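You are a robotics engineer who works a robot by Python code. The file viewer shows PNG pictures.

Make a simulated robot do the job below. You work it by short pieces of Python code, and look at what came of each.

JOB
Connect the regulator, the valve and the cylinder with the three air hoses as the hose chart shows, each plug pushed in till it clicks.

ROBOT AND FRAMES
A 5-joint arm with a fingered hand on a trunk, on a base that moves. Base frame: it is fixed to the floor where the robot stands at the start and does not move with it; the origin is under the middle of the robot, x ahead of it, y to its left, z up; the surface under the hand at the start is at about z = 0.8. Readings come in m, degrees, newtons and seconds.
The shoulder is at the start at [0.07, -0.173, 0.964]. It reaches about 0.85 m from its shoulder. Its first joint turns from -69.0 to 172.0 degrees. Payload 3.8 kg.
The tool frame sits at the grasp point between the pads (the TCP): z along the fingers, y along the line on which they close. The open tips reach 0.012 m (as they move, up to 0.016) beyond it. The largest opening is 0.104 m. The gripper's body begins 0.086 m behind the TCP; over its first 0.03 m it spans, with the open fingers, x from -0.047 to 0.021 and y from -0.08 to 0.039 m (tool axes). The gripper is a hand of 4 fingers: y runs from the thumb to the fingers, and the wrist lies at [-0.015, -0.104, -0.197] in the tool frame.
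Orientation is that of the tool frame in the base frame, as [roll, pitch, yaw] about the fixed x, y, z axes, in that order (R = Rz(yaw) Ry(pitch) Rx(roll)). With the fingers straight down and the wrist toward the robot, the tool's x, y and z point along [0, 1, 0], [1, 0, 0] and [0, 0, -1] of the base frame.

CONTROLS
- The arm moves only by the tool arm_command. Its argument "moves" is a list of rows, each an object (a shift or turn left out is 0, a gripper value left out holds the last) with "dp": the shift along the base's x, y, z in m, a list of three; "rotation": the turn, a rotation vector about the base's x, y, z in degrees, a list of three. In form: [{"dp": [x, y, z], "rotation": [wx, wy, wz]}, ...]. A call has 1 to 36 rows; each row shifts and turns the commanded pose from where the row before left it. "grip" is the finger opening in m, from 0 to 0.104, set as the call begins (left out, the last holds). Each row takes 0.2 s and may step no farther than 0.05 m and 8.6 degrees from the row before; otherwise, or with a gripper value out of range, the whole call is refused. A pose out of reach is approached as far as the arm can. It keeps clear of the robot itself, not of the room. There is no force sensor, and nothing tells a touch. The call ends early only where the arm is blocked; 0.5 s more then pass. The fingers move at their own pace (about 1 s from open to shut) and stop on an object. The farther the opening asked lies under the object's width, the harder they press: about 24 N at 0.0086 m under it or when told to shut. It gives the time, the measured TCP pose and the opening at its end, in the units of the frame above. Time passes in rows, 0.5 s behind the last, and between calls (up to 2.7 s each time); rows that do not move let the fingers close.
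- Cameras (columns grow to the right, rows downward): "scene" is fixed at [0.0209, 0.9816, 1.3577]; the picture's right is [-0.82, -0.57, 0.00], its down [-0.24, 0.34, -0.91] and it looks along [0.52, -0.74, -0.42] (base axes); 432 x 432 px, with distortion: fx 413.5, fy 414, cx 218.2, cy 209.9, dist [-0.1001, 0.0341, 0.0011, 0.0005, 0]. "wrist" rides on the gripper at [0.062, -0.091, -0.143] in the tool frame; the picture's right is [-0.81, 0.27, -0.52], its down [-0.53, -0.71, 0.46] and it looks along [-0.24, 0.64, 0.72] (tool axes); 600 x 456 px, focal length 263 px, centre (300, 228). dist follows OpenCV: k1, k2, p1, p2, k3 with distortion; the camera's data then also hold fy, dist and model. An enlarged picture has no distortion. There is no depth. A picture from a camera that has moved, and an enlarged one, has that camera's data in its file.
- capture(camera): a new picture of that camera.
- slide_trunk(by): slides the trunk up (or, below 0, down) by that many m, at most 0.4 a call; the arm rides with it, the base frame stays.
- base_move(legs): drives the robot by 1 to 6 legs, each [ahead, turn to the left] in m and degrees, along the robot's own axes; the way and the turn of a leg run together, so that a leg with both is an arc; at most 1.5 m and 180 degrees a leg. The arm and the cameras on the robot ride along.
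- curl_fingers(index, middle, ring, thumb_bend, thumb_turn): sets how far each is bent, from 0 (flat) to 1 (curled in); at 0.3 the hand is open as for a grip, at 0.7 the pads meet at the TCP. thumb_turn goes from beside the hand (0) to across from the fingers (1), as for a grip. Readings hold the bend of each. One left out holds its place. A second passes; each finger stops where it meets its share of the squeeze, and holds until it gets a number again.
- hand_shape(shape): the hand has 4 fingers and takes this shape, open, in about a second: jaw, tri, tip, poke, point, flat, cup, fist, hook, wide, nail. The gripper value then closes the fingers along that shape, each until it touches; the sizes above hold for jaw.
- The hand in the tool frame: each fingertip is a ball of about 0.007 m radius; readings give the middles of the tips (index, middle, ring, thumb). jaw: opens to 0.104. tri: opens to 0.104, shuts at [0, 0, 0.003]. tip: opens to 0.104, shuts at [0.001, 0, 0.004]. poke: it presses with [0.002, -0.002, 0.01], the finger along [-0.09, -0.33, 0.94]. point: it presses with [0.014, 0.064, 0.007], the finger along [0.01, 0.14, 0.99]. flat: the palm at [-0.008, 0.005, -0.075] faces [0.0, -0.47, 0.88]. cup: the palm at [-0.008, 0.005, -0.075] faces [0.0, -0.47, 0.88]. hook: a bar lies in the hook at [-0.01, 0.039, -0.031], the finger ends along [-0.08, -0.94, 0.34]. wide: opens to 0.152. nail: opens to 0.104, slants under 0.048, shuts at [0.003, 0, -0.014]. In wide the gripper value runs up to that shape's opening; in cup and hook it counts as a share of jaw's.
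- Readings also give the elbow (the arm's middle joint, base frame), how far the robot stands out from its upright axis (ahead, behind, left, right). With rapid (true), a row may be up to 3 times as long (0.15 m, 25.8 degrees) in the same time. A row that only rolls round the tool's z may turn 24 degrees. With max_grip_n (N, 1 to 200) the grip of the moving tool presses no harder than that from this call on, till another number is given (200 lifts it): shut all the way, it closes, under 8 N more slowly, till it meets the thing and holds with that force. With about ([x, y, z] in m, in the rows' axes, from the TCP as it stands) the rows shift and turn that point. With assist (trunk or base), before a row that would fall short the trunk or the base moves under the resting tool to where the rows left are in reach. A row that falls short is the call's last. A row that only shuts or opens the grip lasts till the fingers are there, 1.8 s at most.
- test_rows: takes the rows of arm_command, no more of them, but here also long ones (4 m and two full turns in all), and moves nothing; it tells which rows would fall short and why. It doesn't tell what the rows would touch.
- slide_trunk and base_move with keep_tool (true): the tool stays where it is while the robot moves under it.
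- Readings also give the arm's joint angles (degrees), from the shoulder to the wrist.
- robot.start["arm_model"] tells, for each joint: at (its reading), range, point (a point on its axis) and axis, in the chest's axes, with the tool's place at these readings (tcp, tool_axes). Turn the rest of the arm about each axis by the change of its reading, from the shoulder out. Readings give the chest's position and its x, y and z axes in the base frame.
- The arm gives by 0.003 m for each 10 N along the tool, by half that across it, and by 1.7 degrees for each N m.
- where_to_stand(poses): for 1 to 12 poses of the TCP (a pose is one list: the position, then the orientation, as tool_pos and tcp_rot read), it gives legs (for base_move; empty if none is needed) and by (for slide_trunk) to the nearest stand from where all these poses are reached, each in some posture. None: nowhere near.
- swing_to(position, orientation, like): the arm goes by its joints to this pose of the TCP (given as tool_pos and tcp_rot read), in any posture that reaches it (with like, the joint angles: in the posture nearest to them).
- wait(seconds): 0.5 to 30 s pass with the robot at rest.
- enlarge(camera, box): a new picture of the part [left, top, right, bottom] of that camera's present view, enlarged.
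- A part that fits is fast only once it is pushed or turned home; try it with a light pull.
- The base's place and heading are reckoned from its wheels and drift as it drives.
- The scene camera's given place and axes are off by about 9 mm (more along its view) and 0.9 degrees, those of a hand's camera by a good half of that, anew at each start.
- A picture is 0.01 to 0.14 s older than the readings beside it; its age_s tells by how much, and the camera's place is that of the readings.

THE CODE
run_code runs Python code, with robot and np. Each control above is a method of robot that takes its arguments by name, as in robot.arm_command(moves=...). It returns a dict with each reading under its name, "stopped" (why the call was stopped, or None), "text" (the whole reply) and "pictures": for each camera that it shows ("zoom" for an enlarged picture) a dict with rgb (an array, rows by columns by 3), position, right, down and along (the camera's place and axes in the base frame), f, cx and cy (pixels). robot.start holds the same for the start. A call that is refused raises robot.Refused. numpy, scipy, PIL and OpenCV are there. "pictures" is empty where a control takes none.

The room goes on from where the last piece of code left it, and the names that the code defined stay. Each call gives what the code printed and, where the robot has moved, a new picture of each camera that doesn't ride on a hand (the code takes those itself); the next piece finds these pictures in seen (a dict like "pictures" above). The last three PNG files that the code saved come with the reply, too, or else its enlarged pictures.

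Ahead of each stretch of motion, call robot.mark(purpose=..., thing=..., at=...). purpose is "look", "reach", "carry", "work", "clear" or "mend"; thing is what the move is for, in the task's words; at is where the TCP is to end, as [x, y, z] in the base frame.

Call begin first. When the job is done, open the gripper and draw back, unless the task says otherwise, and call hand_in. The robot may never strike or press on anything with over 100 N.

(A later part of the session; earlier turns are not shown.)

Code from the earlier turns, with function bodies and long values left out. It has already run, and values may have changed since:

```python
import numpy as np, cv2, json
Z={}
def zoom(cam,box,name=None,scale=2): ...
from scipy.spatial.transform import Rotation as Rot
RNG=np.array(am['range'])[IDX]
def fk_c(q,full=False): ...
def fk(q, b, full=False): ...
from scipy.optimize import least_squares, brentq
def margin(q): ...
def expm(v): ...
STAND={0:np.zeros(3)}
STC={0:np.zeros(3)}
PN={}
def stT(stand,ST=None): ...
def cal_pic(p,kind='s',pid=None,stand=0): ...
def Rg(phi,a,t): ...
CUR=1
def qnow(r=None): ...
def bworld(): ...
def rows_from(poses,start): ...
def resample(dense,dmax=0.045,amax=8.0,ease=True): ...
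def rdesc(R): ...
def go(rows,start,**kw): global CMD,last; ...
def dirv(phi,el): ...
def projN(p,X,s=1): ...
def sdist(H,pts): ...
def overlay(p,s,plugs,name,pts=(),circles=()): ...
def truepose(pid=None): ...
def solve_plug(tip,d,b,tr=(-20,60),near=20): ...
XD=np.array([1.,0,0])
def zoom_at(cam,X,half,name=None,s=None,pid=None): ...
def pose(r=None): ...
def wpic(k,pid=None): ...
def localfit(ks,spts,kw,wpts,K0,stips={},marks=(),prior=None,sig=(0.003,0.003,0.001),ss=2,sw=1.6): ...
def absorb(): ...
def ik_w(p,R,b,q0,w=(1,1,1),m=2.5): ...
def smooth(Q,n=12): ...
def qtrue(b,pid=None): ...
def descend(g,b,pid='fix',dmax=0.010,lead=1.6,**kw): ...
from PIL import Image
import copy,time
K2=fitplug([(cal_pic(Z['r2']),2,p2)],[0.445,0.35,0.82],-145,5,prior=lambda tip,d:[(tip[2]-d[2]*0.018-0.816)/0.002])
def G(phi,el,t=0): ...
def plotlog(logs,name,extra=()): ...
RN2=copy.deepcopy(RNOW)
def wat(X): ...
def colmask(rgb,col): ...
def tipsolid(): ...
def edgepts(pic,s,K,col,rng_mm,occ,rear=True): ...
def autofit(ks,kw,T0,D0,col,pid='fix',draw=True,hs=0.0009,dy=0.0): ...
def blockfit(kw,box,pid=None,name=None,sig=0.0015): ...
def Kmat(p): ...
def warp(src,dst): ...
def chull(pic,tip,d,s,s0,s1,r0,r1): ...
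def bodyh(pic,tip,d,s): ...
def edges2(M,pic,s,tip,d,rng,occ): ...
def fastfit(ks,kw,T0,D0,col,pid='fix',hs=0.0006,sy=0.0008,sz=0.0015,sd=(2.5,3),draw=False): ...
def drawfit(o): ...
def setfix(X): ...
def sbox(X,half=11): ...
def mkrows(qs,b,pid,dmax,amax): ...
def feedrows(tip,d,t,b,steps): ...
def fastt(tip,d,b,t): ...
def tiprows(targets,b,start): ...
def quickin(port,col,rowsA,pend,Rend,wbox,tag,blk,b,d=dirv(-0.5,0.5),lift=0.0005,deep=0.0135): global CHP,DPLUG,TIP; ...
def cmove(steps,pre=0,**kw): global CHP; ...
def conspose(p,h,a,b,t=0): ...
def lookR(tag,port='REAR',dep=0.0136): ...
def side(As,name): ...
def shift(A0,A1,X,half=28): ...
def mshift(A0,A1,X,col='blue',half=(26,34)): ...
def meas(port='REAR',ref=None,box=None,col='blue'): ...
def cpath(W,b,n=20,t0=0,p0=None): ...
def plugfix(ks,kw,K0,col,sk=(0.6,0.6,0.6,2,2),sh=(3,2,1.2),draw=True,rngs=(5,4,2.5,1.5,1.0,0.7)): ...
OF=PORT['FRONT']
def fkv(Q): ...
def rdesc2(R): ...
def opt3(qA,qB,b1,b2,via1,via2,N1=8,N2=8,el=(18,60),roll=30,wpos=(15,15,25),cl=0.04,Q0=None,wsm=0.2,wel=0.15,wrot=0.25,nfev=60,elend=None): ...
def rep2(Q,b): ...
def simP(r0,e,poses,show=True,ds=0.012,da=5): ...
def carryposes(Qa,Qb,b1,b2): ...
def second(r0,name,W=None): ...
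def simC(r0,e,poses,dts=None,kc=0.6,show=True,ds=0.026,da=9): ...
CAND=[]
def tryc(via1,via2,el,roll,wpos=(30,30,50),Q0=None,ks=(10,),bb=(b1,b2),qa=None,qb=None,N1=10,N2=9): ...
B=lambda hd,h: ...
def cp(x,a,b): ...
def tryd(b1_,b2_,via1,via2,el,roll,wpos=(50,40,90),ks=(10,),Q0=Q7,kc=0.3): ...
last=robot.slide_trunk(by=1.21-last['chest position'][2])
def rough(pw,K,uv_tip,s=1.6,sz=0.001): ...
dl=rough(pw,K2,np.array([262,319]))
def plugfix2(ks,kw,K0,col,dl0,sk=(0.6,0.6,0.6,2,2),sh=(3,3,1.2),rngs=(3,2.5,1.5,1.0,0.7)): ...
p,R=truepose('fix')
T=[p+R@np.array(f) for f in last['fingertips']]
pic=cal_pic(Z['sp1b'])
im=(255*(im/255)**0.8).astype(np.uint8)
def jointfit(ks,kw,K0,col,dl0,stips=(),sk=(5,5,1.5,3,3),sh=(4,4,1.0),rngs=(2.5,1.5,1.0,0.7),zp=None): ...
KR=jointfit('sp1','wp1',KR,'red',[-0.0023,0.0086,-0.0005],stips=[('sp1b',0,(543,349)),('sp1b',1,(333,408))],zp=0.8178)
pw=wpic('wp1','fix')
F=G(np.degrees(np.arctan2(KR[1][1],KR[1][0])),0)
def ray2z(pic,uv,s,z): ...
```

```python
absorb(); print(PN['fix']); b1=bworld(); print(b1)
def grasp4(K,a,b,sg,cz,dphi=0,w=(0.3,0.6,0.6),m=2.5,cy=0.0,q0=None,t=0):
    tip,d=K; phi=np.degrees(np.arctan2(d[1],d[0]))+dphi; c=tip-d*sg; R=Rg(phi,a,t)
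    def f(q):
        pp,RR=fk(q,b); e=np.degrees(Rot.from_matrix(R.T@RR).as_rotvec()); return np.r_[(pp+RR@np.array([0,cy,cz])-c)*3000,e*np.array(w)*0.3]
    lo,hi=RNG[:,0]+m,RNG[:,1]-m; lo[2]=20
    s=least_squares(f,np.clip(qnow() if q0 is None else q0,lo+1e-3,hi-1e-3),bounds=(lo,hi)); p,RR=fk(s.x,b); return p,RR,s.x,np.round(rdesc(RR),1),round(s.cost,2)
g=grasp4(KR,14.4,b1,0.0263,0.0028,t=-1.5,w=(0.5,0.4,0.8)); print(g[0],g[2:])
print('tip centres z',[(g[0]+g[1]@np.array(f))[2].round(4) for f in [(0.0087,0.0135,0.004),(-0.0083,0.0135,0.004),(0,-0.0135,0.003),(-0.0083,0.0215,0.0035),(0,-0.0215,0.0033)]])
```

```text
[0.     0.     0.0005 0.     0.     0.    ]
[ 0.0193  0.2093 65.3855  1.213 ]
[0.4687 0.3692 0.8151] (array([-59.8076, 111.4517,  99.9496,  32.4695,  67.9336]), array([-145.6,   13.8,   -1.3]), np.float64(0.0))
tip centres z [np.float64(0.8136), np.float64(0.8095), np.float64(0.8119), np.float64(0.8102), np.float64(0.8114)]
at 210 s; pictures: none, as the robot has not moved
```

```python
robot.mark(purpose='reach',thing='red hose plug',at=wat(g[0]))
r=descend(g,b1,'fix',dmax=0.009)
c=KR[0]-KR[1]*0.025
Z['sp2']=zoom_at('scene',c+[0,0,0.004],18); Z['wp2']=zoom_at('wrist',c,48)
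p,R=truepose(); print('reading-target',(p-g[0])*1000)
KR2=plugfix2('sp2','wp2',KR,'red',np.zeros(3),sk=(1.0,1.0,0.6,2,2),sh=(1.5,1.5,0.8)); p,R=truepose('fix'); print('in tool: s=26.3',R.T@(KR2[0]-KR2[1]*0.0263-p),R.T@KR2[1])
```

```text
[-57.9 112.8  94.4  45.9  74.1] [0.4735 0.3728 0.8481] [-144.2   21.4   -4. ]
[-58.2 112.6  95.2  44.   73. ] [0.4722 0.3718 0.8426] [-144.3   20.4   -3.7]
[-58.6 112.3  96.1  42.1  72. ] [0.471  0.3709 0.8371] [-144.5   19.3   -3.4]
[-59.  112.1  97.   40.   71. ] [0.4697 0.3699 0.8316] [-144.6   18.2   -3. ]
[-59.3 111.8  97.9  37.8  70. ] [0.4687 0.3692 0.8261] [-144.8   16.9   -2.6]
[-59.5 111.6  98.9  35.2  69. ] [0.4687 0.3692 0.8206] [-145.2   15.4   -1.9]
[-59.8 111.5  99.9  32.5  67.9] [0.4687 0.3692 0.8151] [-145.6   13.8   -1.3]
5 rows: every row is in reach
stopped None | t 211.7 | world [0.4681 0.3712 0.8156] [-145.4   14.3   -1.4] | open 0.0293 | q [-59.6 111.7  99.9  33.   68.4] | h 1.2097
   tips [[0.0092, 0.0205, 0.0041], [-0.0086, 0.0194, 0.0033], [-0.0249, -0.0071, -0.056], [0.0002, -0.0232, 0.0032]] [0.6, 0.6, 0.95, 0.58, 1.0]
   meas-cmd [-0.5636  2.0268  0.9742] [-0.128   0.4509  0.1177]
reading-target [-0.5914  2.0189  0.5048]
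tip [0.4468 0.3545 0.8173] phi,el [-146.1   10.5] hand fix [-1.06  0.01 -0.9 ] n [65, 13] rms 0.39
in tool: s=26.3 [-0.0002 -0.0026  0.0021] [0.9978 0.0099 0.0662]
at 212 s; pictures: scene, b.png, a.png
```

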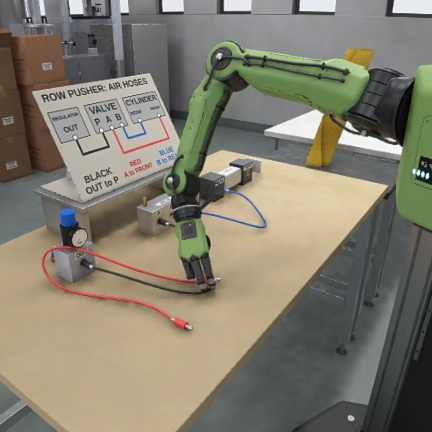

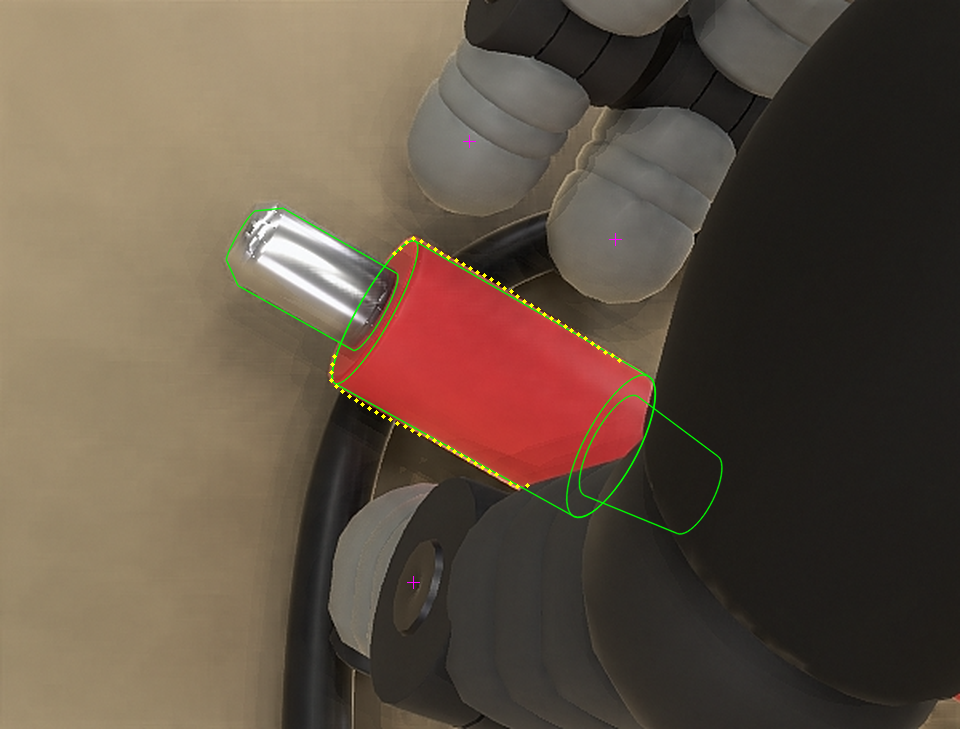

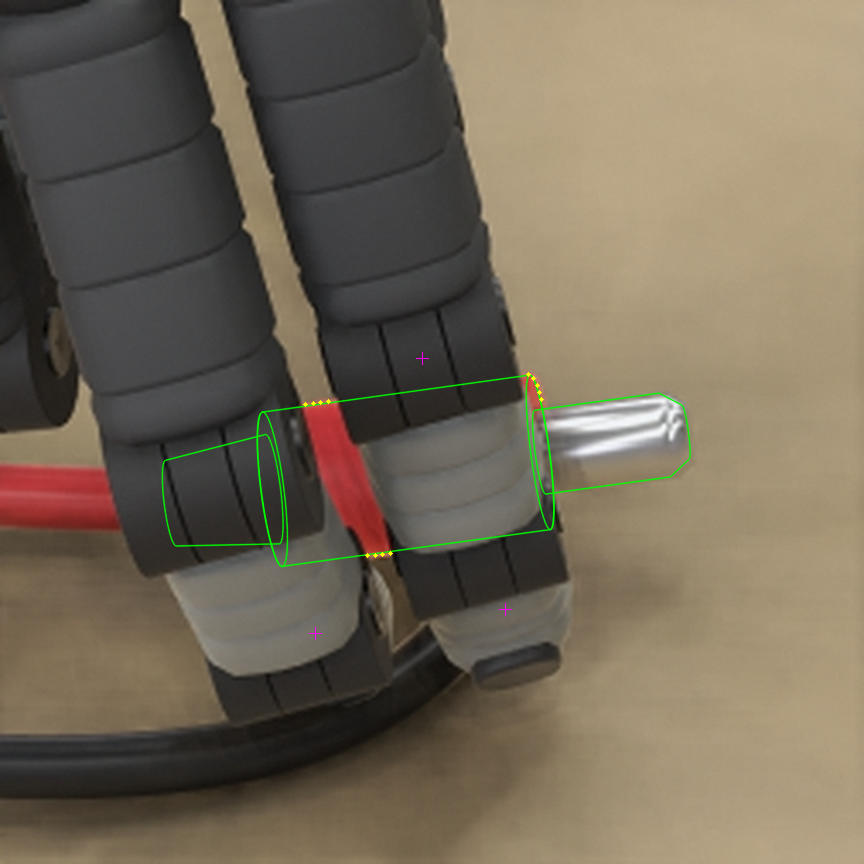

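```python
KR2=jointfit('sp2','wp2',KR,'red',[-0.001,0,-0.0005],stips=[('sp2',0,(497,592))],sk=(1.5,1.5,1.0,2,2),sh=(1.5,1.5,0.8)); p,R=truepose('fix'); print('in tool: s=26.3',R.T@(KR2[0]-KR2[1]*0.0263-p),R.T@KR2[1],p)
pic=cal_pic(Z['sp2']); im=np.array(Image.open('a.png'))
for f_ in last['fingertips'][:2]:
    X=p+R@np.array(f_); u=projN(pic,X,2)[0]; r_=0.007*pic['f']*2/((X-pic['position'])@pic['along']); print(u,r_); cv2.circle(im,(int(u[0]),int(u[1])),int(r_),(255,0,255),1,cv2.LINE_AA)
Image.fromarray(im).save('a.png')
```

```text
tip [0.4471 0.3545 0.8173] phi,el [-146.    10.5] hand fix [-0.35 -0.49  0.01] n [65, 14] priors [ 0.2  0.1  0.1 -0.1  0.  -0.2 -0.3  0.   0.8  0.6]
in tool: s=26.3 [-0.0004 -0.002   0.0031] [0.9978 0.0092 0.0658] [0.4678 0.3707 0.8156]
[502.4839 595.9919] 76.53035427590535
[312.4749 619.7853] 76.31144477072864
at 212 s; pictures: b.png, a.png
```

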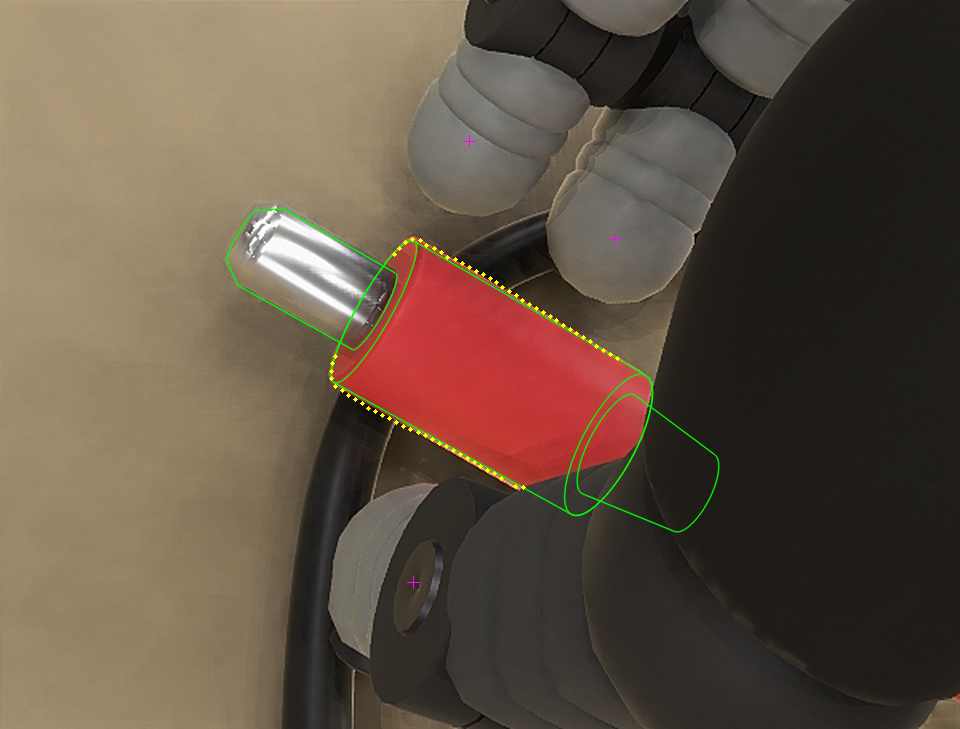

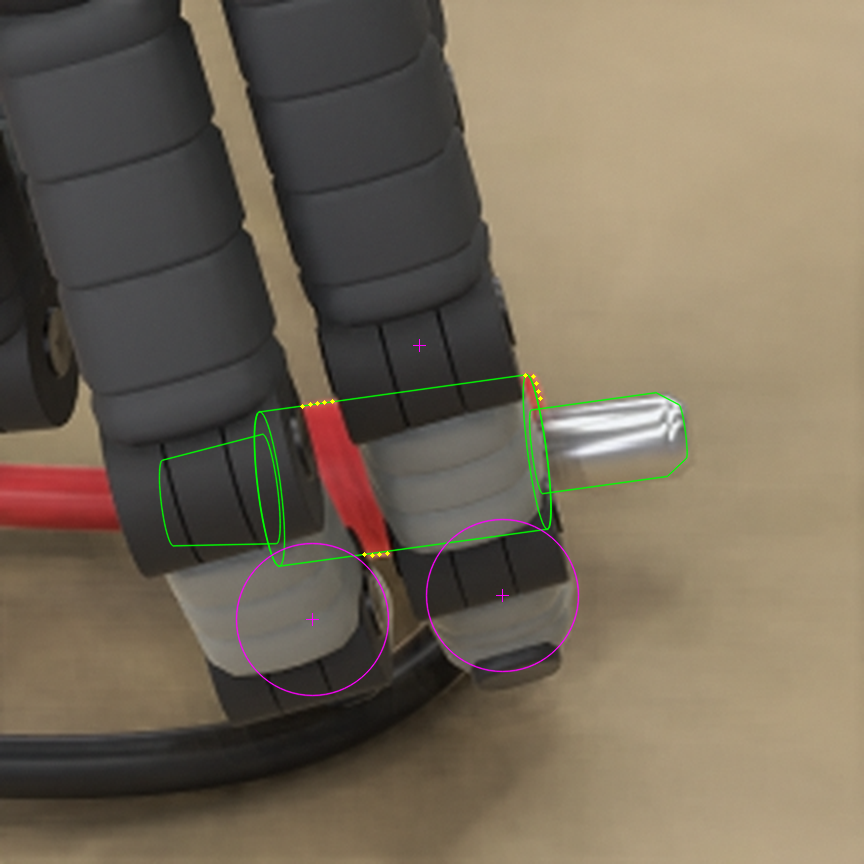

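```python
p,R=pose(); dp=-R[:,1]*0.0017+np.array([0,0,-0.0003]); dlf=PN['fix'].copy()
go([{'dp':[float(v) for v in dp]}]+[{'dp':[0,0,0]}]*3,pose(),grip=0.0,max_grip_n=7)
Z['sp3']=zoom_at('scene',c+[0,0,0.004],18); Z['wp3']=zoom_at('wrist',c,48)
KR3=plugfix2('sp3','wp3',KR2,'red',np.array([-0.0003,-0.0005,0]),sk=(1.5,1.5,1.0,3,3),sh=(0.8,0.8,0.5)); p,R=truepose('fix'); print('in tool: s=26.3',R.T@(KR3[0]-KR3[1]*0.0263-p),R.T@KR3[1],p)
```

```text
stopped None | t 213.0 | world [0.47   0.3689 0.8133] [-145.5   14.1   -1.5] | open 0.0189 | q [-59.7 111.3  99.6  33.2  68.1] | h 1.21
   tips [[0.0091, 0.0139, 0.0023], [-0.0092, 0.0146, 0.0037], [-0.0249, -0.0053, -0.0651], [-0.0001, -0.0125, 0.0011]] [0.65, 0.65, 1.0, 0.64, 1.0]
   meas-cmd [ 0.8759 -0.8923 -1.9546] [ 0.1605 -0.0978 -0.1026]
tip [0.4483 0.3539 0.8159] phi,el [-140.3   11.8] hand fix [-1.15 -0.03  0.01] n [42, 7] rms 0.27
in tool: s=26.3 [-0.0009  0.0015  0.0027] [ 0.9953 -0.0902  0.036 ] [0.4688 0.3689 0.8133]
at 213 s; pictures: scene, b.png, a.png
```

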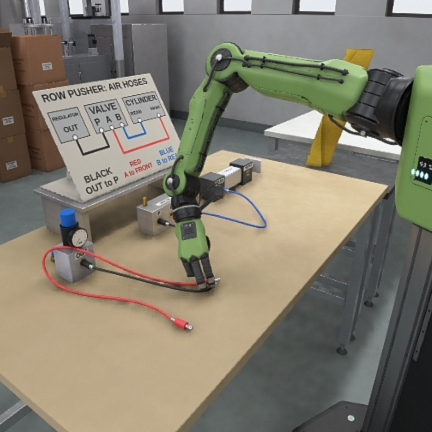

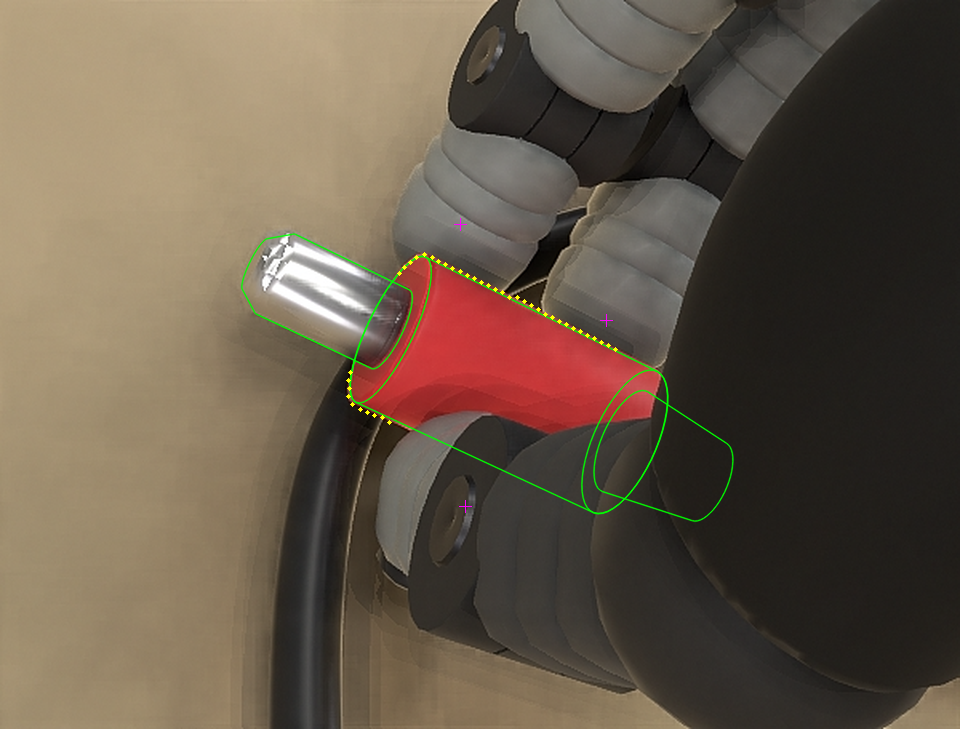

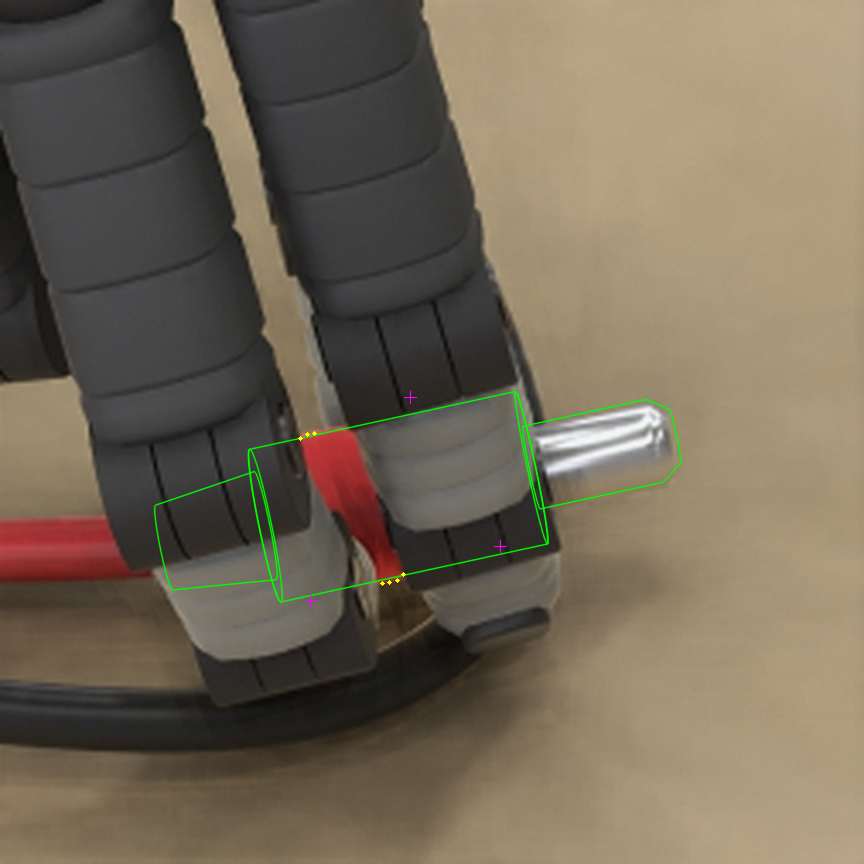

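```python
rc=robot.capture(camera='wrist'); print(rc['text'])
Z['wp4']=zoom('wrist',[270,170,410,276],'a.png',1.6)
```

```text
taken
at 213 s; pictures: a.png
```

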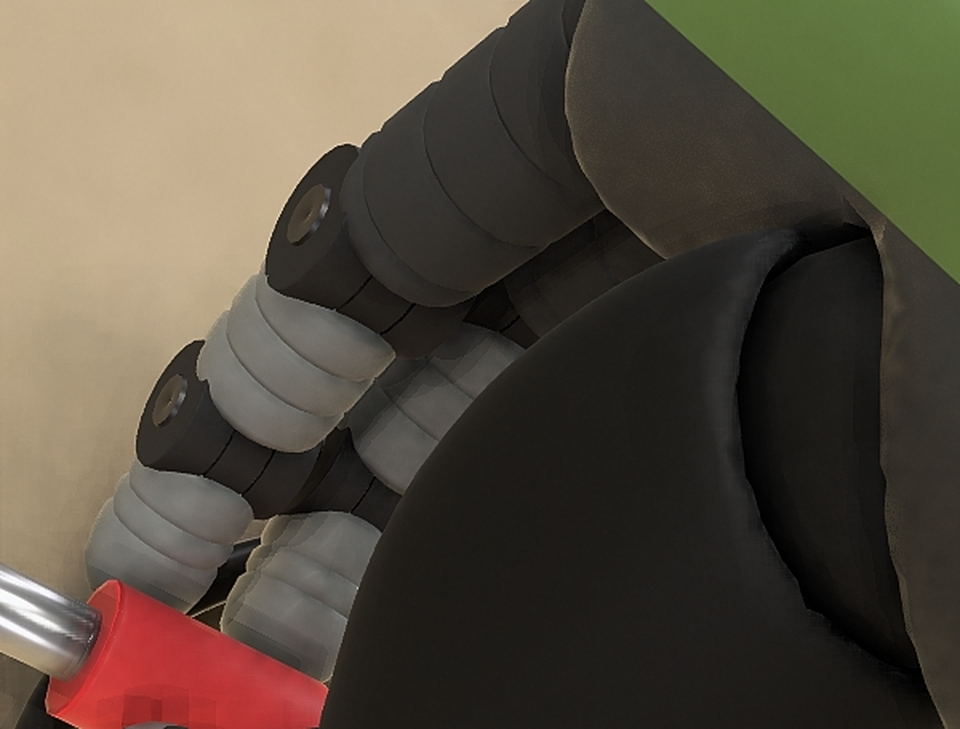

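```python
PN.pop('fix',None); b1=bworld(); b2=np.r_[b1[:2],19.0,b1[3]]; print(b1)
DPLUG=np.array([0.998,-0.02,0.05]); DPLUG/=np.linalg.norm(DPLUG); TIP=np.array([0,0.0005,0.003])+DPLUG*0.0255
qa=qtrue(b1); o=solve_plug(OF-XD*0.024+[0,0,0.001],dirv(4,1),b2,tr=(-16,24),near=0); qb=o[1]; print(qa,o)
Qa,Qb=opt3(qa,qb,b1,b2,[(0.43,0.38,0.98),(0.44,0.42,1.18),(0.50,0.42,1.28)],[(0.44,-0.21,1.16),(0.48,-0.27,0.96)],N1=10,N2=9,wpos=(80,50,90),el=(32,70),roll=70,Q0=CAND[17][0],nfev=40)
rep2(Qa,b1); print(); rep2(Qb,b2)
rn=copy.deepcopy(RN2); o2=simC(rn,1,carryposes(Qa,Qb,b1,b2),kc=0.3,ds=0.018,da=6); plotlog(o2[1],'a.png')
Sa=smooth(Qa,5); Sb=smooth(Qb,5)
ra=mkrows(Sa,b1,None,0.048,8.4); print(len(ra),robot.test_rows(moves=ra)['text'][:300])
Rs,_=stT(CUR); P=[truepose()]+[fk(q,b1) for q in Qa[2::2]]+resample([fk(q,b1) for q in Sb],0.048,8.4); P=[(Rs.T@a_,Rs.T@B_) for a_,B_ in P]; print(len(P),robot.test_rows(moves=rows_from(P[1:],P[0]))['text'][:400])
```

```text
[ 0.02    0.2089 65.3855  1.21  ]
[-59.7054 111.4135  99.6558  33.0909  68.0819] (-0.9885323868718883, array([ 28.8394,  43.8162,  65.8904, -94.8272,  85.4428]))
cost 691.9 rows 21 19
[-60. 111. 100.  33.  68.] [0.47  0.369 0.813] [-146.   14.   -2.] elbow [0.54 0.18 1.25] clear -0.002
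[-55. 109.  97.  48.  73.] [0.452 0.373 0.859] [-141.   23.  -11.] elbow [0.54 0.17 1.25] clear 0.041
[-50. 107.  96.  60.  79.] [0.439 0.378 0.909] [-136.   29.  -20.] elbow [0.54 0.15 1.25] clear 0.089
[-42. 104.  95.  69.  86.] [0.434 0.388 0.962] [-132.   33.  -28.] elbow [0.53 0.13 1.25] clear 0.141
[-32. 101.  95.  73.  96.] [0.435 0.405 1.021] [-129.   35.  -35.] elbow [0.53 0.12 1.25] clear 0.152
[-20.  98.  96.  73. 107.] [0.438 0.43  1.084] [-129.   35.  -39.] elbow [0.53 0.1  1.24] clear 0.17
[ -9.  97.  99.  65. 116.] [0.441 0.466 1.143] [-135.   33.  -42.] elbow [0.52 0.09 1.24] clear 0.204
[ -1.  96. 105.  47. 123.] [0.443 0.517 1.192] [-146.   31.  -46.] elbow [0.52 0.09 1.25] clear 0.248
[  4.  97. 116.  16. 126.] [0.453 0.571 1.231] [-164.   28.  -51.] elbow [0.52 0.09 1.25] clear 0.3
[  7.  97. 129. -24. 125.] [0.485 0.589 1.262] [173.  26. -59.] elbow [0.52 0.08 1.25] clear 0.32
[  9.  97. 140. -66. 121.] [0.548 0.539 1.278] [145.  27. -65.] elbow [0.52 0.08 1.25] clear 0.32

[  9.  97. 140. -66. 121.] [0.623 0.054 1.278] [ 98.  27. -65.] elbow [ 0.27 -0.24  1.25] clear 0.271
[  6.  95. 140. -95. 116.] [ 0.618 -0.059  1.252] [ 67.  26. -62.] elbow [ 0.28 -0.24  1.24] clear 0.276
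[  -0.   93.  140. -111.  114.] [ 0.592 -0.113  1.202] [ 49.  22. -56.] elbow [ 0.28 -0.24  1.23] clear 0.287
[ -10.   92.  139. -111.  116.] [ 0.587 -0.119  1.135] [ 46.  17. -50.] elbow [ 0.28 -0.24  1.22] clear 0.265
[ -21.   89.  134. -111.  121.] [ 0.574 -0.157  1.054] [ 38.  12. -44.] elbow [ 0.28 -0.24  1.2 ] clear 0.209
[ -29.   85.  126. -111.  125.] [ 0.546 -0.208  0.984] [ 28.   8. -41.] elbow [ 0.26 -0.24  1.17] clear 0.157
[ -28.   77.  119. -111.  122.] [ 0.523 -0.245  0.938] [ 19.   5. -37.] elbow [ 0.24 -0.24  1.13] clear 0.113
[ -16.   66.  110. -111.  112.] [ 0.529 -0.259  0.909] [ 10.   5. -30.] elbow [ 0.24 -0.23  1.07] clear 0.085
[   5.   54.   93. -105.   99.] [ 0.589 -0.248  0.874] [  4.   5. -17.] elbow [ 0.28 -0.17  1.02] clear 0.054
[ 29.  44.  66. -95.  85.] [ 0.671 -0.217  0.845] [ 3.  4. -1.] elbow [ 0.35 -0.1   1.01] clear 0.028
[[  0   0   0   0   0   0  -1  -1   0   0   0   0   0   0   0   0   0   1   1   1   1   1   1   1   1   1   1   1   1   1   1   1   1   2   2   2   2   2   2   3   3   4   5   5   5   4   3   0  -1]
 [  4   4   3   4   3   2   1   0  -2  -3  -3  -4  -5  -5  -5  -6  -6  -6  -6  -6  -6  -6  -6  -6  -6  -6  -6  -6  -6  -6  -6  -6  -6  -6  -6  -6  -5  -4  -1   2   4   5   5   5   6   9  13  12   8]
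 [  0   0   0  -1  -2  -3  -4  -5  -6  -6  -6  -6  -6  -6  -6  -7  -7  -8  -8  -8  -9  -9 -10 -10 -10 -10 -11 -12 -11 -11 -11 -11 -11 -12 -11 -11 -10  -9  -8  -7  -7  -6  -6  -4  -3  -2  -3  -8 -10]
 [  0   0   1   1   1   1   1   1   1   1   1   0   0   0   0  -1  -1  -1  -2  -2  -3  -3  -3  -4  -4  -4  -5  -5  -5  -6  -6  -6  -7  -7  -8  -8  -8  -8  -9  -8  -8  -8  -8  -7  -7  -6  -6  -5  -4]]
  rows 49 max My 12.6 max M 14.0 creep max/end 8.5 -4.4 other end [0.556 0.168 0.809] [73.  0.]
21 would fall short: row 14, 15, 16, 17, 18, 19, 20, 21 (row 14: the arm can't take that pose from this posture; short by 0.017 m and 8.0 degrees; no clear posture reaches the last pose from here; it does with the base -0.2 m ahead and 0.0 to the left; it does with the tool turned by [1.0, -7.0, -13.0]
25 would fall short: row 1, 2, 3, 4, 5, 6, 7, 8, 9, 10, 11, 12, 13, 14, 15, 16, 17, 18, 19, 20, 21, 22, 23, 24 (row 1: the arm can't take that pose from this posture; short by 0.102 m and 23.0 degrees; another posture of the arm reaches the last pose; with assist the robot looks for a place from which the rows are in reach)
fingertips at the last pose, as now bent (base frame): [[0.799, 0.37, 0.842],
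at 213 s; pictures: scene, a.png
```

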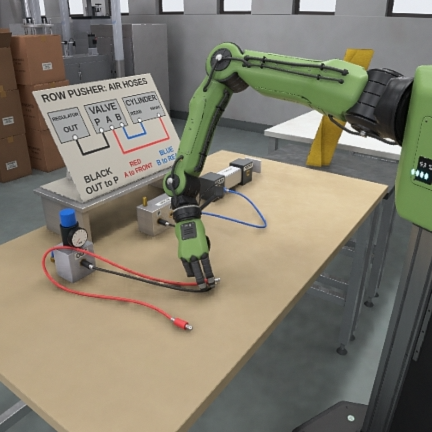

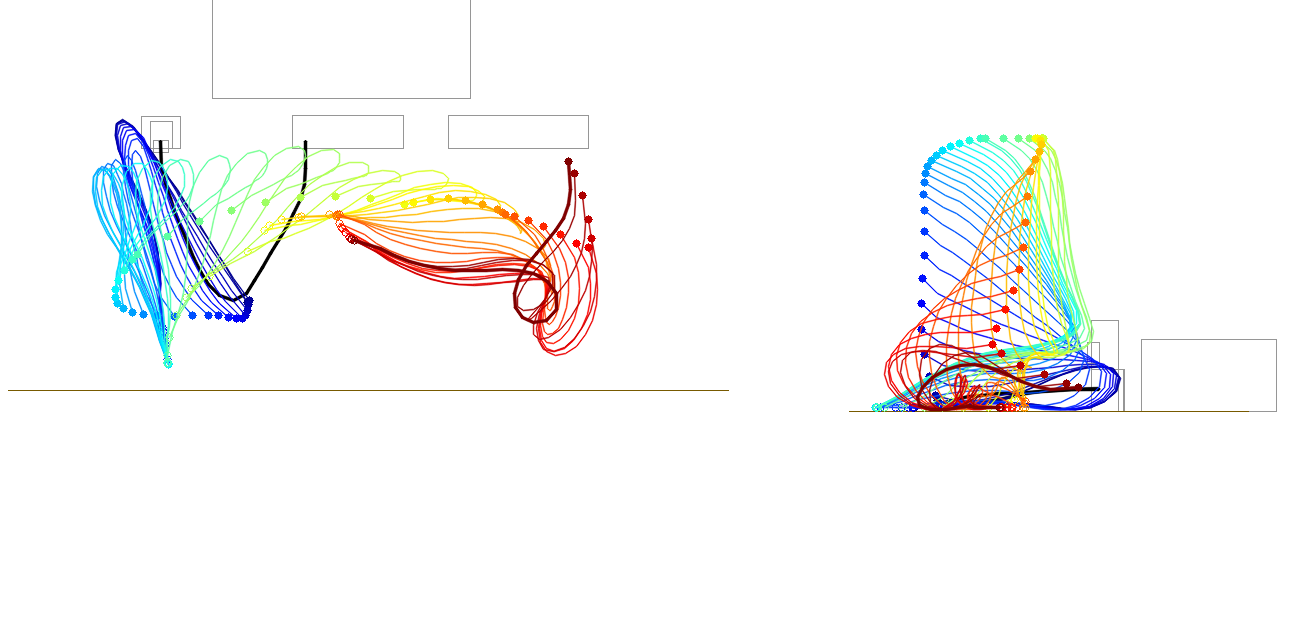

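```python
import re
def testQ(Q,b=None,dmax=0.07,amax=12,verbose=True,start=None):
    b=b1 if b is None else b; S=smooth(Q,6); Rs,_=stT(CUR); D=[truepose()]+[fk(q,b) for q in S[1:]]
    s=np.r_[0,np.cumsum([max(np.linalg.norm(c[0]-a[0])/dmax,np.degrees(Rot.from_matrix(c[1]@a[1].T).magnitude())/amax) for a,c in zip(D[:-1],D[1:])])]
    n=min(36,int(np.ceil(s[-1]))); idx=sorted(set(np.searchsorted(s,np.linspace(0,s[-1],n+1)[1:]-1e-9)))
    P=[D[0]]+[D[i] for i in idx]; P=[(Rs.T@a_,Rs.T@B_) for a_,B_ in P]; t=robot.test_rows(moves=rows_from(P[1:],P[0]))['text'].split('\n')[0]
    if t.startswith('every'):
        if verbose: print('ok',len(idx))
        return True
    bad=[int(x) for x in re.findall(r'\d+',t.split('(')[0])]
    if verbose: print('of',len(idx),'bad',bad,'first',S[idx[bad[0]-1]].round(),'before',S[idx[bad[0]-2]].round() if bad[0]>1 else None,t.split('(',1)[1][:230])
    return False
testQ(Qa); testQ(Qa,dmax=0.03,amax=5)
for i in (0,3,7,9):
    Q_=CAND[i][0]; testQ([qa]+Q_[2:])
print(robot.test_rows(moves=ra)['text'])
```

```text
of 14 bad [5, 8, 9, 10, 11, 12, 13, 14] first [-15.  97.  97.  71. 111.] before [-27.  99.  96.  73. 101.] row 5: the arm can't take that pose from this posture; short by 0.044 m and 3.0 degrees; no clear posture reaches the last pose from here; it does with the base -0.2 m ahead and 0.0 to the left; it does with the tool turned by [1.
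of 32 bad [21, 23, 24, 25, 26, 27, 28, 29, 30, 31, 32] first [  5.  97. 119.   7. 126.] before [  4.  97. 116.  14. 126.] row 21: the arm can't take that pose from this posture; short by 0.009 m and 5.0 degrees; no clear posture reaches the last pose from here; it does with the base -0.2 m ahead and 0.0 to the left; it does with the tool turned by [1
of 19 bad [2, 4, 5, 7, 8] first [-41. 105. 115.  22.  88.] before [-51. 110. 106.  30.  78.] row 2: the arm can't take that pose from this posture; short by 0.062 m and 10.0 degrees; another posture of the arm reaches the last pose; with assist the robot looks for a place from which the rows are in reach)
of 22 bad [1, 2, 5, 6, 7, 8, 9, 10, 11, 12, 13, 14, 15, 16, 17, 18, 19, 20, 21, 22] first [-50. 111. 101.  44.  77.] before None row 1: the arm can't take that pose from this posture; short by 0.074 m and 10.0 degrees; another posture of the arm reaches the last pose; with assist the robot looks for a place from which the rows are in reach)
of 22 bad [1, 2, 5, 6, 7, 8, 9, 10, 11, 12, 13, 14, 15, 16, 17, 18, 19, 20, 21, 22] first [-52. 111. 102.  42.  75.] before None row 1: the arm can't take that pose from this posture; short by 0.06 m and 8.0 degrees; another posture of the arm reaches the last pose; with assist the robot looks for a place from which the rows are in reach)
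of 22 bad [1, 2, 5, 7, 8, 9, 10, 11, 12, 13, 14, 15, 16, 17, 18, 19, 20, 21, 22] first [-52. 112. 102.  41.  76.] before None row 1: the arm can't take that pose from this posture; short by 0.062 m and 7.0 degrees; another posture of the arm reaches the last pose; with assist the robot looks for a place from which the rows are in reach)
would fall short: row 14, 15, 16, 17, 18, 19, 20, 21 (row 14: the arm can't take that pose from this posture; short by 0.017 m and 8.0 degrees; no clear posture reaches the last pose from here; it does with the base -0.2 m ahead and 0.0 to the left; it does with the tool turned by [1.0, -7.0, -13.0] degrees about the base axes; with assist the robot looks for a place from which the rows are in reach)
fingertips at the last pose, as now bent (base frame): [[0.558, 0.536, 1.292], [0.571, 0.527, 1.285], [0.546, 0.459, 1.288], [0.548, 0.527, 1.268]]
at 213 s; pictures: scene
```

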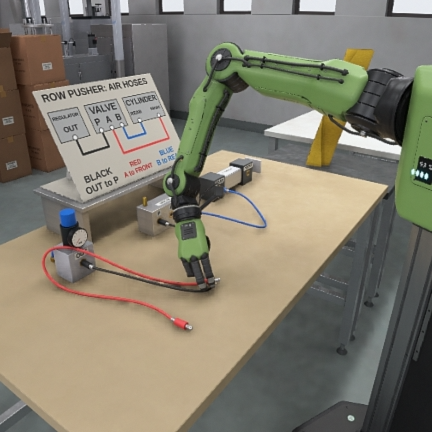

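```python
def jacsv(q):
    p,R=fk_c(q); J=[]
    for e in np.eye(5):
        p2,R2=fk_c(q+e*0.01); J.append(np.r_[(p2-p)/np.radians(0.01)/0.25,Rot.from_matrix(R2@R.T).as_rotvec()/np.radians(0.01)])
    return np.linalg.svd(np.array(J),compute_uv=False).min()
for q in Qa+Qb[1:]:
    p,R,pts,_=fk_c(q,True); print(q.round(),'sv %.2f'%jacsv(q),'tcp',p.round(2),'elbow',pts[2].round(2),'wrist',pts[3].round(2),'cam',(p+R@np.array([0.062,-0.091,-0.143])).round(2))
for i in (0,3,7,9):
    Q_=CAND[i][0]; print(i,end=' '); testQ([qa]+Q_[2:12],dmax=0.04,amax=7)
```

```text
[-60. 111. 100.  33.  68.] sv 0.52 tcp [ 0.33 -0.34 -0.4 ] elbow [ 0.19 -0.49  0.04] wrist [ 0.33 -0.47 -0.21] cam [ 0.26 -0.41 -0.25]
[-55. 109.  97.  48.  73.] sv 0.58 tcp [ 0.33 -0.32 -0.35] elbow [ 0.18 -0.49  0.04] wrist [ 0.34 -0.48 -0.2 ] cam [ 0.27 -0.42 -0.21]
[-50. 107.  96.  60.  79.] sv 0.64 tcp [ 0.33 -0.31 -0.3 ] elbow [ 0.16 -0.49  0.04] wrist [ 0.35 -0.5  -0.18] cam [ 0.28 -0.43 -0.18]
[-42. 104.  95.  69.  86.] sv 0.67 tcp [ 0.33 -0.3  -0.25] elbow [ 0.15 -0.5   0.04] wrist [ 0.36 -0.5  -0.15] cam [ 0.28 -0.44 -0.14]
[-32. 101.  95.  73.  96.] sv 0.70 tcp [ 0.35 -0.3  -0.19] elbow [ 0.13 -0.5   0.04] wrist [ 0.37 -0.51 -0.11] cam [ 0.3  -0.44 -0.1 ]
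[-20.  98.  96.  73. 107.] sv 0.71 tcp [ 0.38 -0.29 -0.13] elbow [ 0.11 -0.51  0.03] wrist [ 0.38 -0.5  -0.06] cam [ 0.31 -0.44 -0.05]
[ -9.  97.  99.  65. 116.] sv 0.69 tcp [ 0.41 -0.28 -0.07] elbow [ 0.11 -0.51  0.03] wrist [ 0.39 -0.49 -0.01] cam [ 0.33 -0.42  0.  ]
[ -1.  96. 105.  47. 123.] sv 0.61 tcp [ 0.46 -0.26 -0.02] elbow [ 0.1  -0.51  0.04] wrist [ 0.38 -0.46  0.03] cam [ 0.34 -0.38  0.04]
[  4.  97. 116.  16. 126.] sv 0.49 tcp [ 0.51 -0.24  0.02] elbow [ 0.1  -0.51  0.04] wrist [ 0.37 -0.41  0.05] cam [ 0.35 -0.32  0.07]
[  7.  97. 129. -24. 125.] sv 0.33 tcp [ 0.54 -0.26  0.05] elbow [ 0.09 -0.51  0.04] wrist [ 0.33 -0.35  0.06] cam [ 0.36 -0.26  0.08]
[  9.  97. 140. -66. 121.] sv 0.10 tcp [ 0.52 -0.34  0.07] elbow [ 0.09 -0.51  0.04] wrist [ 0.3  -0.31  0.05] cam [ 0.37 -0.25  0.08]
[  6.  95. 140. -95. 116.] sv 0.09 tcp [ 0.48 -0.45  0.04] elbow [ 0.1  -0.51  0.03] wrist [ 0.3  -0.31  0.04] cam [ 0.39 -0.29  0.06]
[  -0.   93.  140. -111.  114.] sv 0.18 tcp [ 0.44 -0.49 -0.01] elbow [ 0.1  -0.51  0.02] wrist [ 0.3  -0.31  0.01] cam [ 0.4  -0.32  0.02]
[ -10.   92.  139. -111.  116.] sv 0.18 tcp [ 0.43 -0.49 -0.08] elbow [ 0.1  -0.51  0.01] wrist [ 0.3  -0.31 -0.03] cam [ 0.4  -0.32 -0.04]
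[ -21.   89.  134. -111.  121.] sv 0.22 tcp [ 0.41 -0.53 -0.16] elbow [ 0.1  -0.51 -0.01] wrist [ 0.31 -0.33 -0.09] cam [ 0.4  -0.35 -0.11]
[ -29.   85.  126. -111.  125.] sv 0.27 tcp [ 0.36 -0.57 -0.23] elbow [ 0.08 -0.51 -0.04] wrist [ 0.3  -0.36 -0.15] cam [ 0.39 -0.4  -0.17]
[ -28.   77.  119. -111.  122.] sv 0.32 tcp [ 0.33 -0.59 -0.27] elbow [ 0.06 -0.5  -0.08] wrist [ 0.3  -0.39 -0.18] cam [ 0.38 -0.43 -0.21]
[ -16.   66.  110. -111.  112.] sv 0.41 tcp [ 0.33 -0.61 -0.3 ] elbow [ 0.06 -0.48 -0.14] wrist [ 0.34 -0.42 -0.19] cam [ 0.41 -0.47 -0.22]
[   5.   54.   93. -105.   99.] sv 0.48 tcp [ 0.39 -0.62 -0.34] elbow [ 0.12 -0.44 -0.19] wrist [ 0.4  -0.46 -0.18] cam [ 0.47 -0.51 -0.22]
[ 29.  44.  66. -95.  85.] sv 0.41 tcp [ 0.48 -0.61 -0.37] elbow [ 0.21 -0.4  -0.2 ] wrist [ 0.48 -0.5  -0.17] cam [ 0.55 -0.54 -0.22]
0 ok 22
3 of 25 bad [13, 14, 15, 16, 17, 18, 19, 20, 21, 22, 23, 24, 25] first [  4.  99. 125.  -1. 128.] before [  2.  98. 122.  10. 126.] row 13: the arm can't take that pose from this posture; short by 0.023 m and 7.0 degrees; another posture of the arm reaches the last pose; with assist the robot looks for a place from which the rows are in reach)
7 of 24 bad [2, 13, 14, 15, 16, 17, 18, 19, 20, 21, 22, 23, 24] first [-49. 111. 102.  45.  78.] before [-56. 111. 101.  39.  72.] row 2: the arm can't take that pose from this posture; short by 0.039 m and 5.0 degrees; another posture of the arm reaches the last pose; with assist the robot looks for a place from which the rows are in reach)
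9 of 22 bad [13, 14, 15, 16, 17, 18, 19, 20, 21, 22] first [  2. 104. 128.  -2. 131.] before [  0. 103. 124.   7. 129.] row 13: the arm can't take that pose from this posture; short by 0.019 m and 7.0 degrees; another posture of the arm reaches the last pose; with assist the robot looks for a place from which the rows are in reach)
at 213 s; pictures: scene
```

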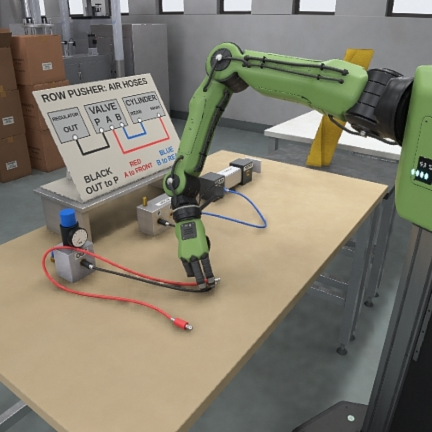

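```python
def testP(P):
    Rs,_=stT(CUR); P=[truepose()]+P; P=[(Rs.T@a_,Rs.T@B_) for a_,B_ in P]; t=robot.test_rows(moves=rows_from(P[1:],P[0]))['text'].split('\n')[0]
    return [] if t.startswith('every') else [int(x) for x in re.findall(r'\d+',t.split('(')[0])]
P=resample([truepose()]+[fk(q,b1) for q in Sa[1:]],0.048,8.4)
def nrm(q,b):
    p,R,pts,ax=fk(q,b,True); n=np.cross(ax[3],ax[4]); return n/np.linalg.norm(n),pts[3]
for i in (12,13,14):
    q=ik_w(*P[i],b1,Qa[8]); n,W=nrm(q,b1); out=[]
    for d in (-3,-2,-1,-0.5,0,0.5,1,2,3):
        Rr=expm(n*np.radians(d)); out.append((d,testP(P[:i]+[(W+Rr@(P[i][0]-W),Rr@P[i][1])])))
    print(i+1,q.round(),out)
```

```text
13 [  4.  97. 115.  19. 126.] [(-3, []), (-2, []), (-1, []), (-0.5, []), (0, []), (0.5, []), (1, [13]), (2, [13]), (3, [13])]
14 [  5.  97. 119.   7. 126.] [(-3, []), (-2, []), (-1, [14]), (-0.5, [14]), (0, [14]), (0.5, [14]), (1, [14]), (2, [14]), (3, [14])]
15 [  6.  97. 123.  -5. 125.] [(-3, [14, 15]), (-2, [14, 15]), (-1, [14, 15]), (-0.5, [14, 15]), (0, [14, 15]), (0.5, [14, 15]), (1, [14, 15]), (2, [14, 15]), (3, [14, 15])]
at 213 s; pictures: scene
```

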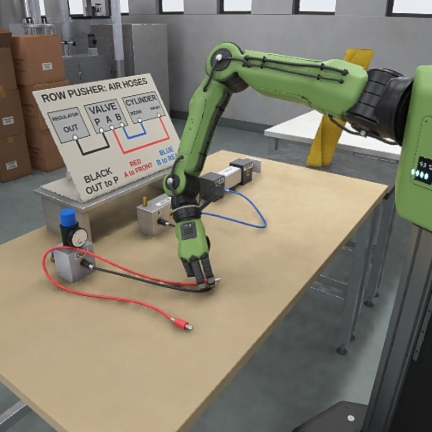

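```python
i=11; qg=ik_w(*P[i],b1,Qa[8]); print(qg.round())
def probe(dq,n=20,q0=None,pre=None):
    q0=qg if q0 is None else q0; pre=P[:i+1] if pre is None else pre
    Qs=[q0+np.array(dq,float)*k for k in range(1,n+1)]; Qs=[q for q in Qs if margin(q)>1]
    bad=testP(pre+[fk(q,b1) for q in Qs]); k=bad[0]-len(pre)-1 if bad else None
    print(dq,'ok to',Qs[-1].round() if k is None else None,'first bad',None if k is None else (Qs[k].round(),fk_c(Qs[k])[0].round(2)),'n bad',len(bad),'of',len(Qs))
for dq in ([3,0,0,0,0],[-3,0,0,0,0],[0,2,0,0,0],[0,-2,0,0,0],[0,0,2,0,0],[0,0,0,-5,0],[0,0,0,0,3],[0,0,0,0,-3],[0,0,1.4,-5,0],[0,-1,1.4,-5,0],[-1,0,1.4,-5,0],[0,0,1.4,-5,-1.5]): probe(dq)
```

```text
[  2.  97. 111.  31. 125.]
[3, 0, 0, 0, 0] ok to [ 62.  97. 111.  31. 125.] first bad None n bad 0 of 20
[-3, 0, 0, 0, 0] ok to [-58.  97. 111.  31. 125.] first bad None n bad 0 of 20
[0, 2, 0, 0, 0] ok to [  2. 137. 111.  31. 125.] first bad None n bad 0 of 20
[0, -2, 0, 0, 0] ok to [  2.  57. 111.  31. 125.] first bad None n bad 0 of 20
[0, 0, 2, 0, 0] ok to [  2.  97. 143.  31. 125.] first bad None n bad 0 of 16
[0, 0, 0, -5, 0] ok to None first bad (array([  2.,  97., 111.,  16., 125.]), array([ 0.53, -0.28,  0.01])) n bad 16 of 20
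[0, 0, 0, 0, 3] ok to [  2.  97. 111.  31. 170.] first bad None n bad 0 of 15
[0, 0, 0, 0, -3] ok to [  2.  97. 111.  31.  65.] first bad None n bad 0 of 20
[0, 0, 1.4, -5, 0] ok to None first bad (array([  2.,  97., 118.,   6., 125.]), array([ 0.53, -0.26,  0.01])) n bad 13 of 20
[0, -1, 1.4, -5, 0] ok to None first bad (array([  2.,  92., 118.,   6., 125.]), array([ 0.53, -0.26,  0.  ])) n bad 13 of 20
[-1, 0, 1.4, -5, 0] ok to None first bad (array([ -1.,  97., 115.,  16., 125.]), array([ 0.52, -0.25, -0.02])) n bad 15 of 20
[0, 0, 1.4, -5, -1.5] ok to None first bad (array([  2.,  97., 118.,   6., 118.]), array([ 0.53, -0.26,  0.01])) n bad 13 of 20
at 213 s; pictures: scene
```

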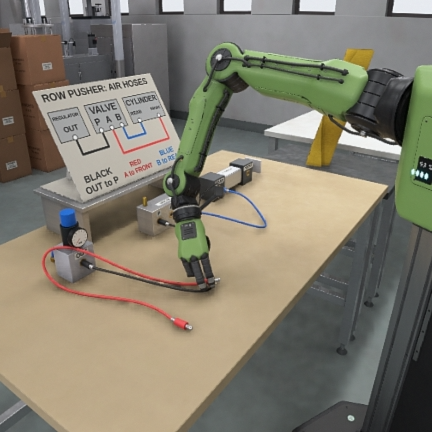

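```python
def normals(Qs,b):
    out=[]
    for q in Qs:
        p,R=fk(q,b); J=[]
        for e in np.eye(5):
            p2,R2=fk(q+e*0.01,b); J.append(np.r_[(p2-p)*1000,np.degrees(Rot.from_matrix(R2@R.T).as_rotvec())/0.5])
        n=np.linalg.svd(np.array(J))[2][-1]
        if out and n@out[-1]<0: n=-n
        out.append(n)
    return np.array(out)
def pert(q,b,n,d):
    p,R=fk(q,b); return p+n[:3]*d/1000,expm(np.radians(n[3:]*d*0.5))@R
def qrows(S,b,dmax=0.048,amax=8.4,ease=True):
    """joint samples at row spacing"""
    D=[fk(q,b) for q in S]; s=np.r_[0,np.cumsum([max(np.linalg.norm(c[0]-a[0])/dmax,np.degrees(Rot.from_matrix(c[1]@a[1].T).magnitude())/amax,1e-9) for a,c in zip(D[:-1],D[1:])])]
    n=int(np.ceil(s[-1]+(1 if ease else 0))); w=np.ones(n)
    if ease: w[0]=w[-1]=0.5
    c=np.cumsum(w)/w.sum()*s[-1]; S=np.array(S); return np.array([np.interp(c,s,S[:,k]) for k in range(5)]).T
RA=qrows(Sa,b1); RB_=qrows(Sb,b1); NA=normals(np.vstack([RA,RB_]),b1); print(len(RA),len(RB_))
QQ=np.vstack([RA,RB_])[:36]; tab=[]
ds=np.arange(-6,6.1,1)
for d in ds:
    bad=testP([pert(q,b1,n,d*min(1,(k+1)/3)) for k,(q,n) in enumerate(zip(QQ,NA))]); tab.append([k+1 not in bad for k in range(len(QQ))])
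for k,q in enumerate(QQ): print('%2d'%(k+1),q.round().astype(int),''.join('#' if t[k] else '.' for t in tab),NA[k].round(2))
```

```text
21 19
 1 [-58 111  99  38  69] .....######## [ 0.1   0.39 -0.44  0.02  0.77  0.24]
 2 [-55 109  97  48  73] ......#####.. [ 0.12  0.37 -0.37 -0.01  0.78  0.31]
 3 [-52 107  96  57  77] ......####... [ 0.13  0.36 -0.32 -0.02  0.77  0.39]
 4 [-46 105  95  65  83] ......###.... [ 0.14  0.37 -0.27 -0.02  0.73  0.48]
 5 [-39 102  95  71  89] ......####... [ 0.16  0.38 -0.22 -0.02  0.66  0.58]
 6 [-31 100  95  73  97] ......####... [ 0.17  0.39 -0.17 -0.03  0.57  0.68]
 7 [-23  99  96  73 104] ......####... [ 0.18  0.41 -0.12 -0.04  0.45  0.76]
 8 [-15  97  97  71 111] ......####... [ 0.17  0.42 -0.07 -0.07  0.33  0.82]
 9 [ -8  97  99  64 117] ......####... [ 0.16  0.44 -0.02 -0.09  0.22  0.85]
10 [ -3  96 103  54 121] ......####... [ 0.14  0.46  0.01 -0.12  0.13  0.86]
11 [  0  96 107  42 124] ......####... [ 0.12  0.51  0.03 -0.14  0.07  0.84]
12 [  2  97 111  31 125] ......####... [ 0.1   0.58  0.05 -0.15  0.04  0.79]
13 [  4  97 115  19 126] ......###.... [ 0.06  0.68  0.07 -0.16  0.01  0.71]
14 [  5  97 119   7 126] .......##.#.. [ 0.02  0.82  0.08 -0.14 -0.01  0.55]
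15 [  6  97 123  -6 125] .......##.##. [-0.05  0.95  0.09 -0.1  -0.03  0.27]
16 [  7  97 127 -17 125] ........#.##. [-0.12  0.98  0.09 -0.02 -0.04 -0.11]
17 [  8  97 131 -29 125] ........#.#.. [-0.16  0.88  0.06  0.07 -0.04 -0.43]
18 [  8  97 134 -40 124] ........#.... [-0.17  0.74  0.04  0.15 -0.05 -0.63]
19 [  8  97 136 -50 123] ........#.... [-0.17  0.62  0.01  0.22 -0.08 -0.73]
20 [  9  97 139 -61 122] ........#.... [-0.16  0.53 -0.02  0.29 -0.15 -0.76]
21 [  9  97 140 -66 121] ........#.... [-0.16  0.49 -0.04  0.35 -0.21 -0.76]
22 [  9  97 140 -70 120] ........#.... [-0.14  0.45 -0.07  0.41 -0.3  -0.72]
23 [  8  96 140 -78 119] ........#.#.. [-0.04  0.23 -0.18  0.59 -0.66 -0.36]
24 [  7  96 140 -86 117] ............. [ 0.12 -0.25 -0.2   0.4  -0.67  0.53]
25 [  6  95 140 -94 116] ........#.... [ 0.15 -0.38 -0.12  0.17 -0.4   0.79]
26 [   5   94  140 -101  115] ........#.... [ 0.15 -0.41 -0.08  0.08 -0.26  0.85]
27 [   2   94  140 -109  114] ........#.... [ 0.15 -0.42 -0.05  0.06 -0.15  0.88]
28 [  -4   93  140 -111  114] ............. [ 0.15 -0.43 -0.    0.1  -0.02  0.88]
29 [ -10   92  139 -111  116] ........#.... [ 0.15 -0.43  0.05  0.15  0.11  0.87]
30 [ -16   91  137 -111  119] ............. [ 0.13 -0.43  0.09  0.19  0.23  0.84]
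31 [ -21   89  133 -111  121] ............. [ 0.11 -0.42  0.14  0.23  0.34  0.79]
32 [ -26   87  130 -111  123] .....#....... [ 0.09 -0.41  0.18  0.28  0.45  0.72]
33 [ -29   84  125 -111  124] .....#....... [ 0.07 -0.38  0.22  0.34  0.55  0.62]
34 [ -28   78  121 -111  123] ............. [ 0.05 -0.35  0.24  0.43  0.63  0.48]
35 [ -23   71  115 -111  118] ............. [ 0.03 -0.32  0.22  0.54  0.65  0.37]
36 [ -12   64  107 -111  110] ......#..#... [-0.   -0.3   0.18  0.64  0.59  0.35]
at 213 s; pictures: scene
```

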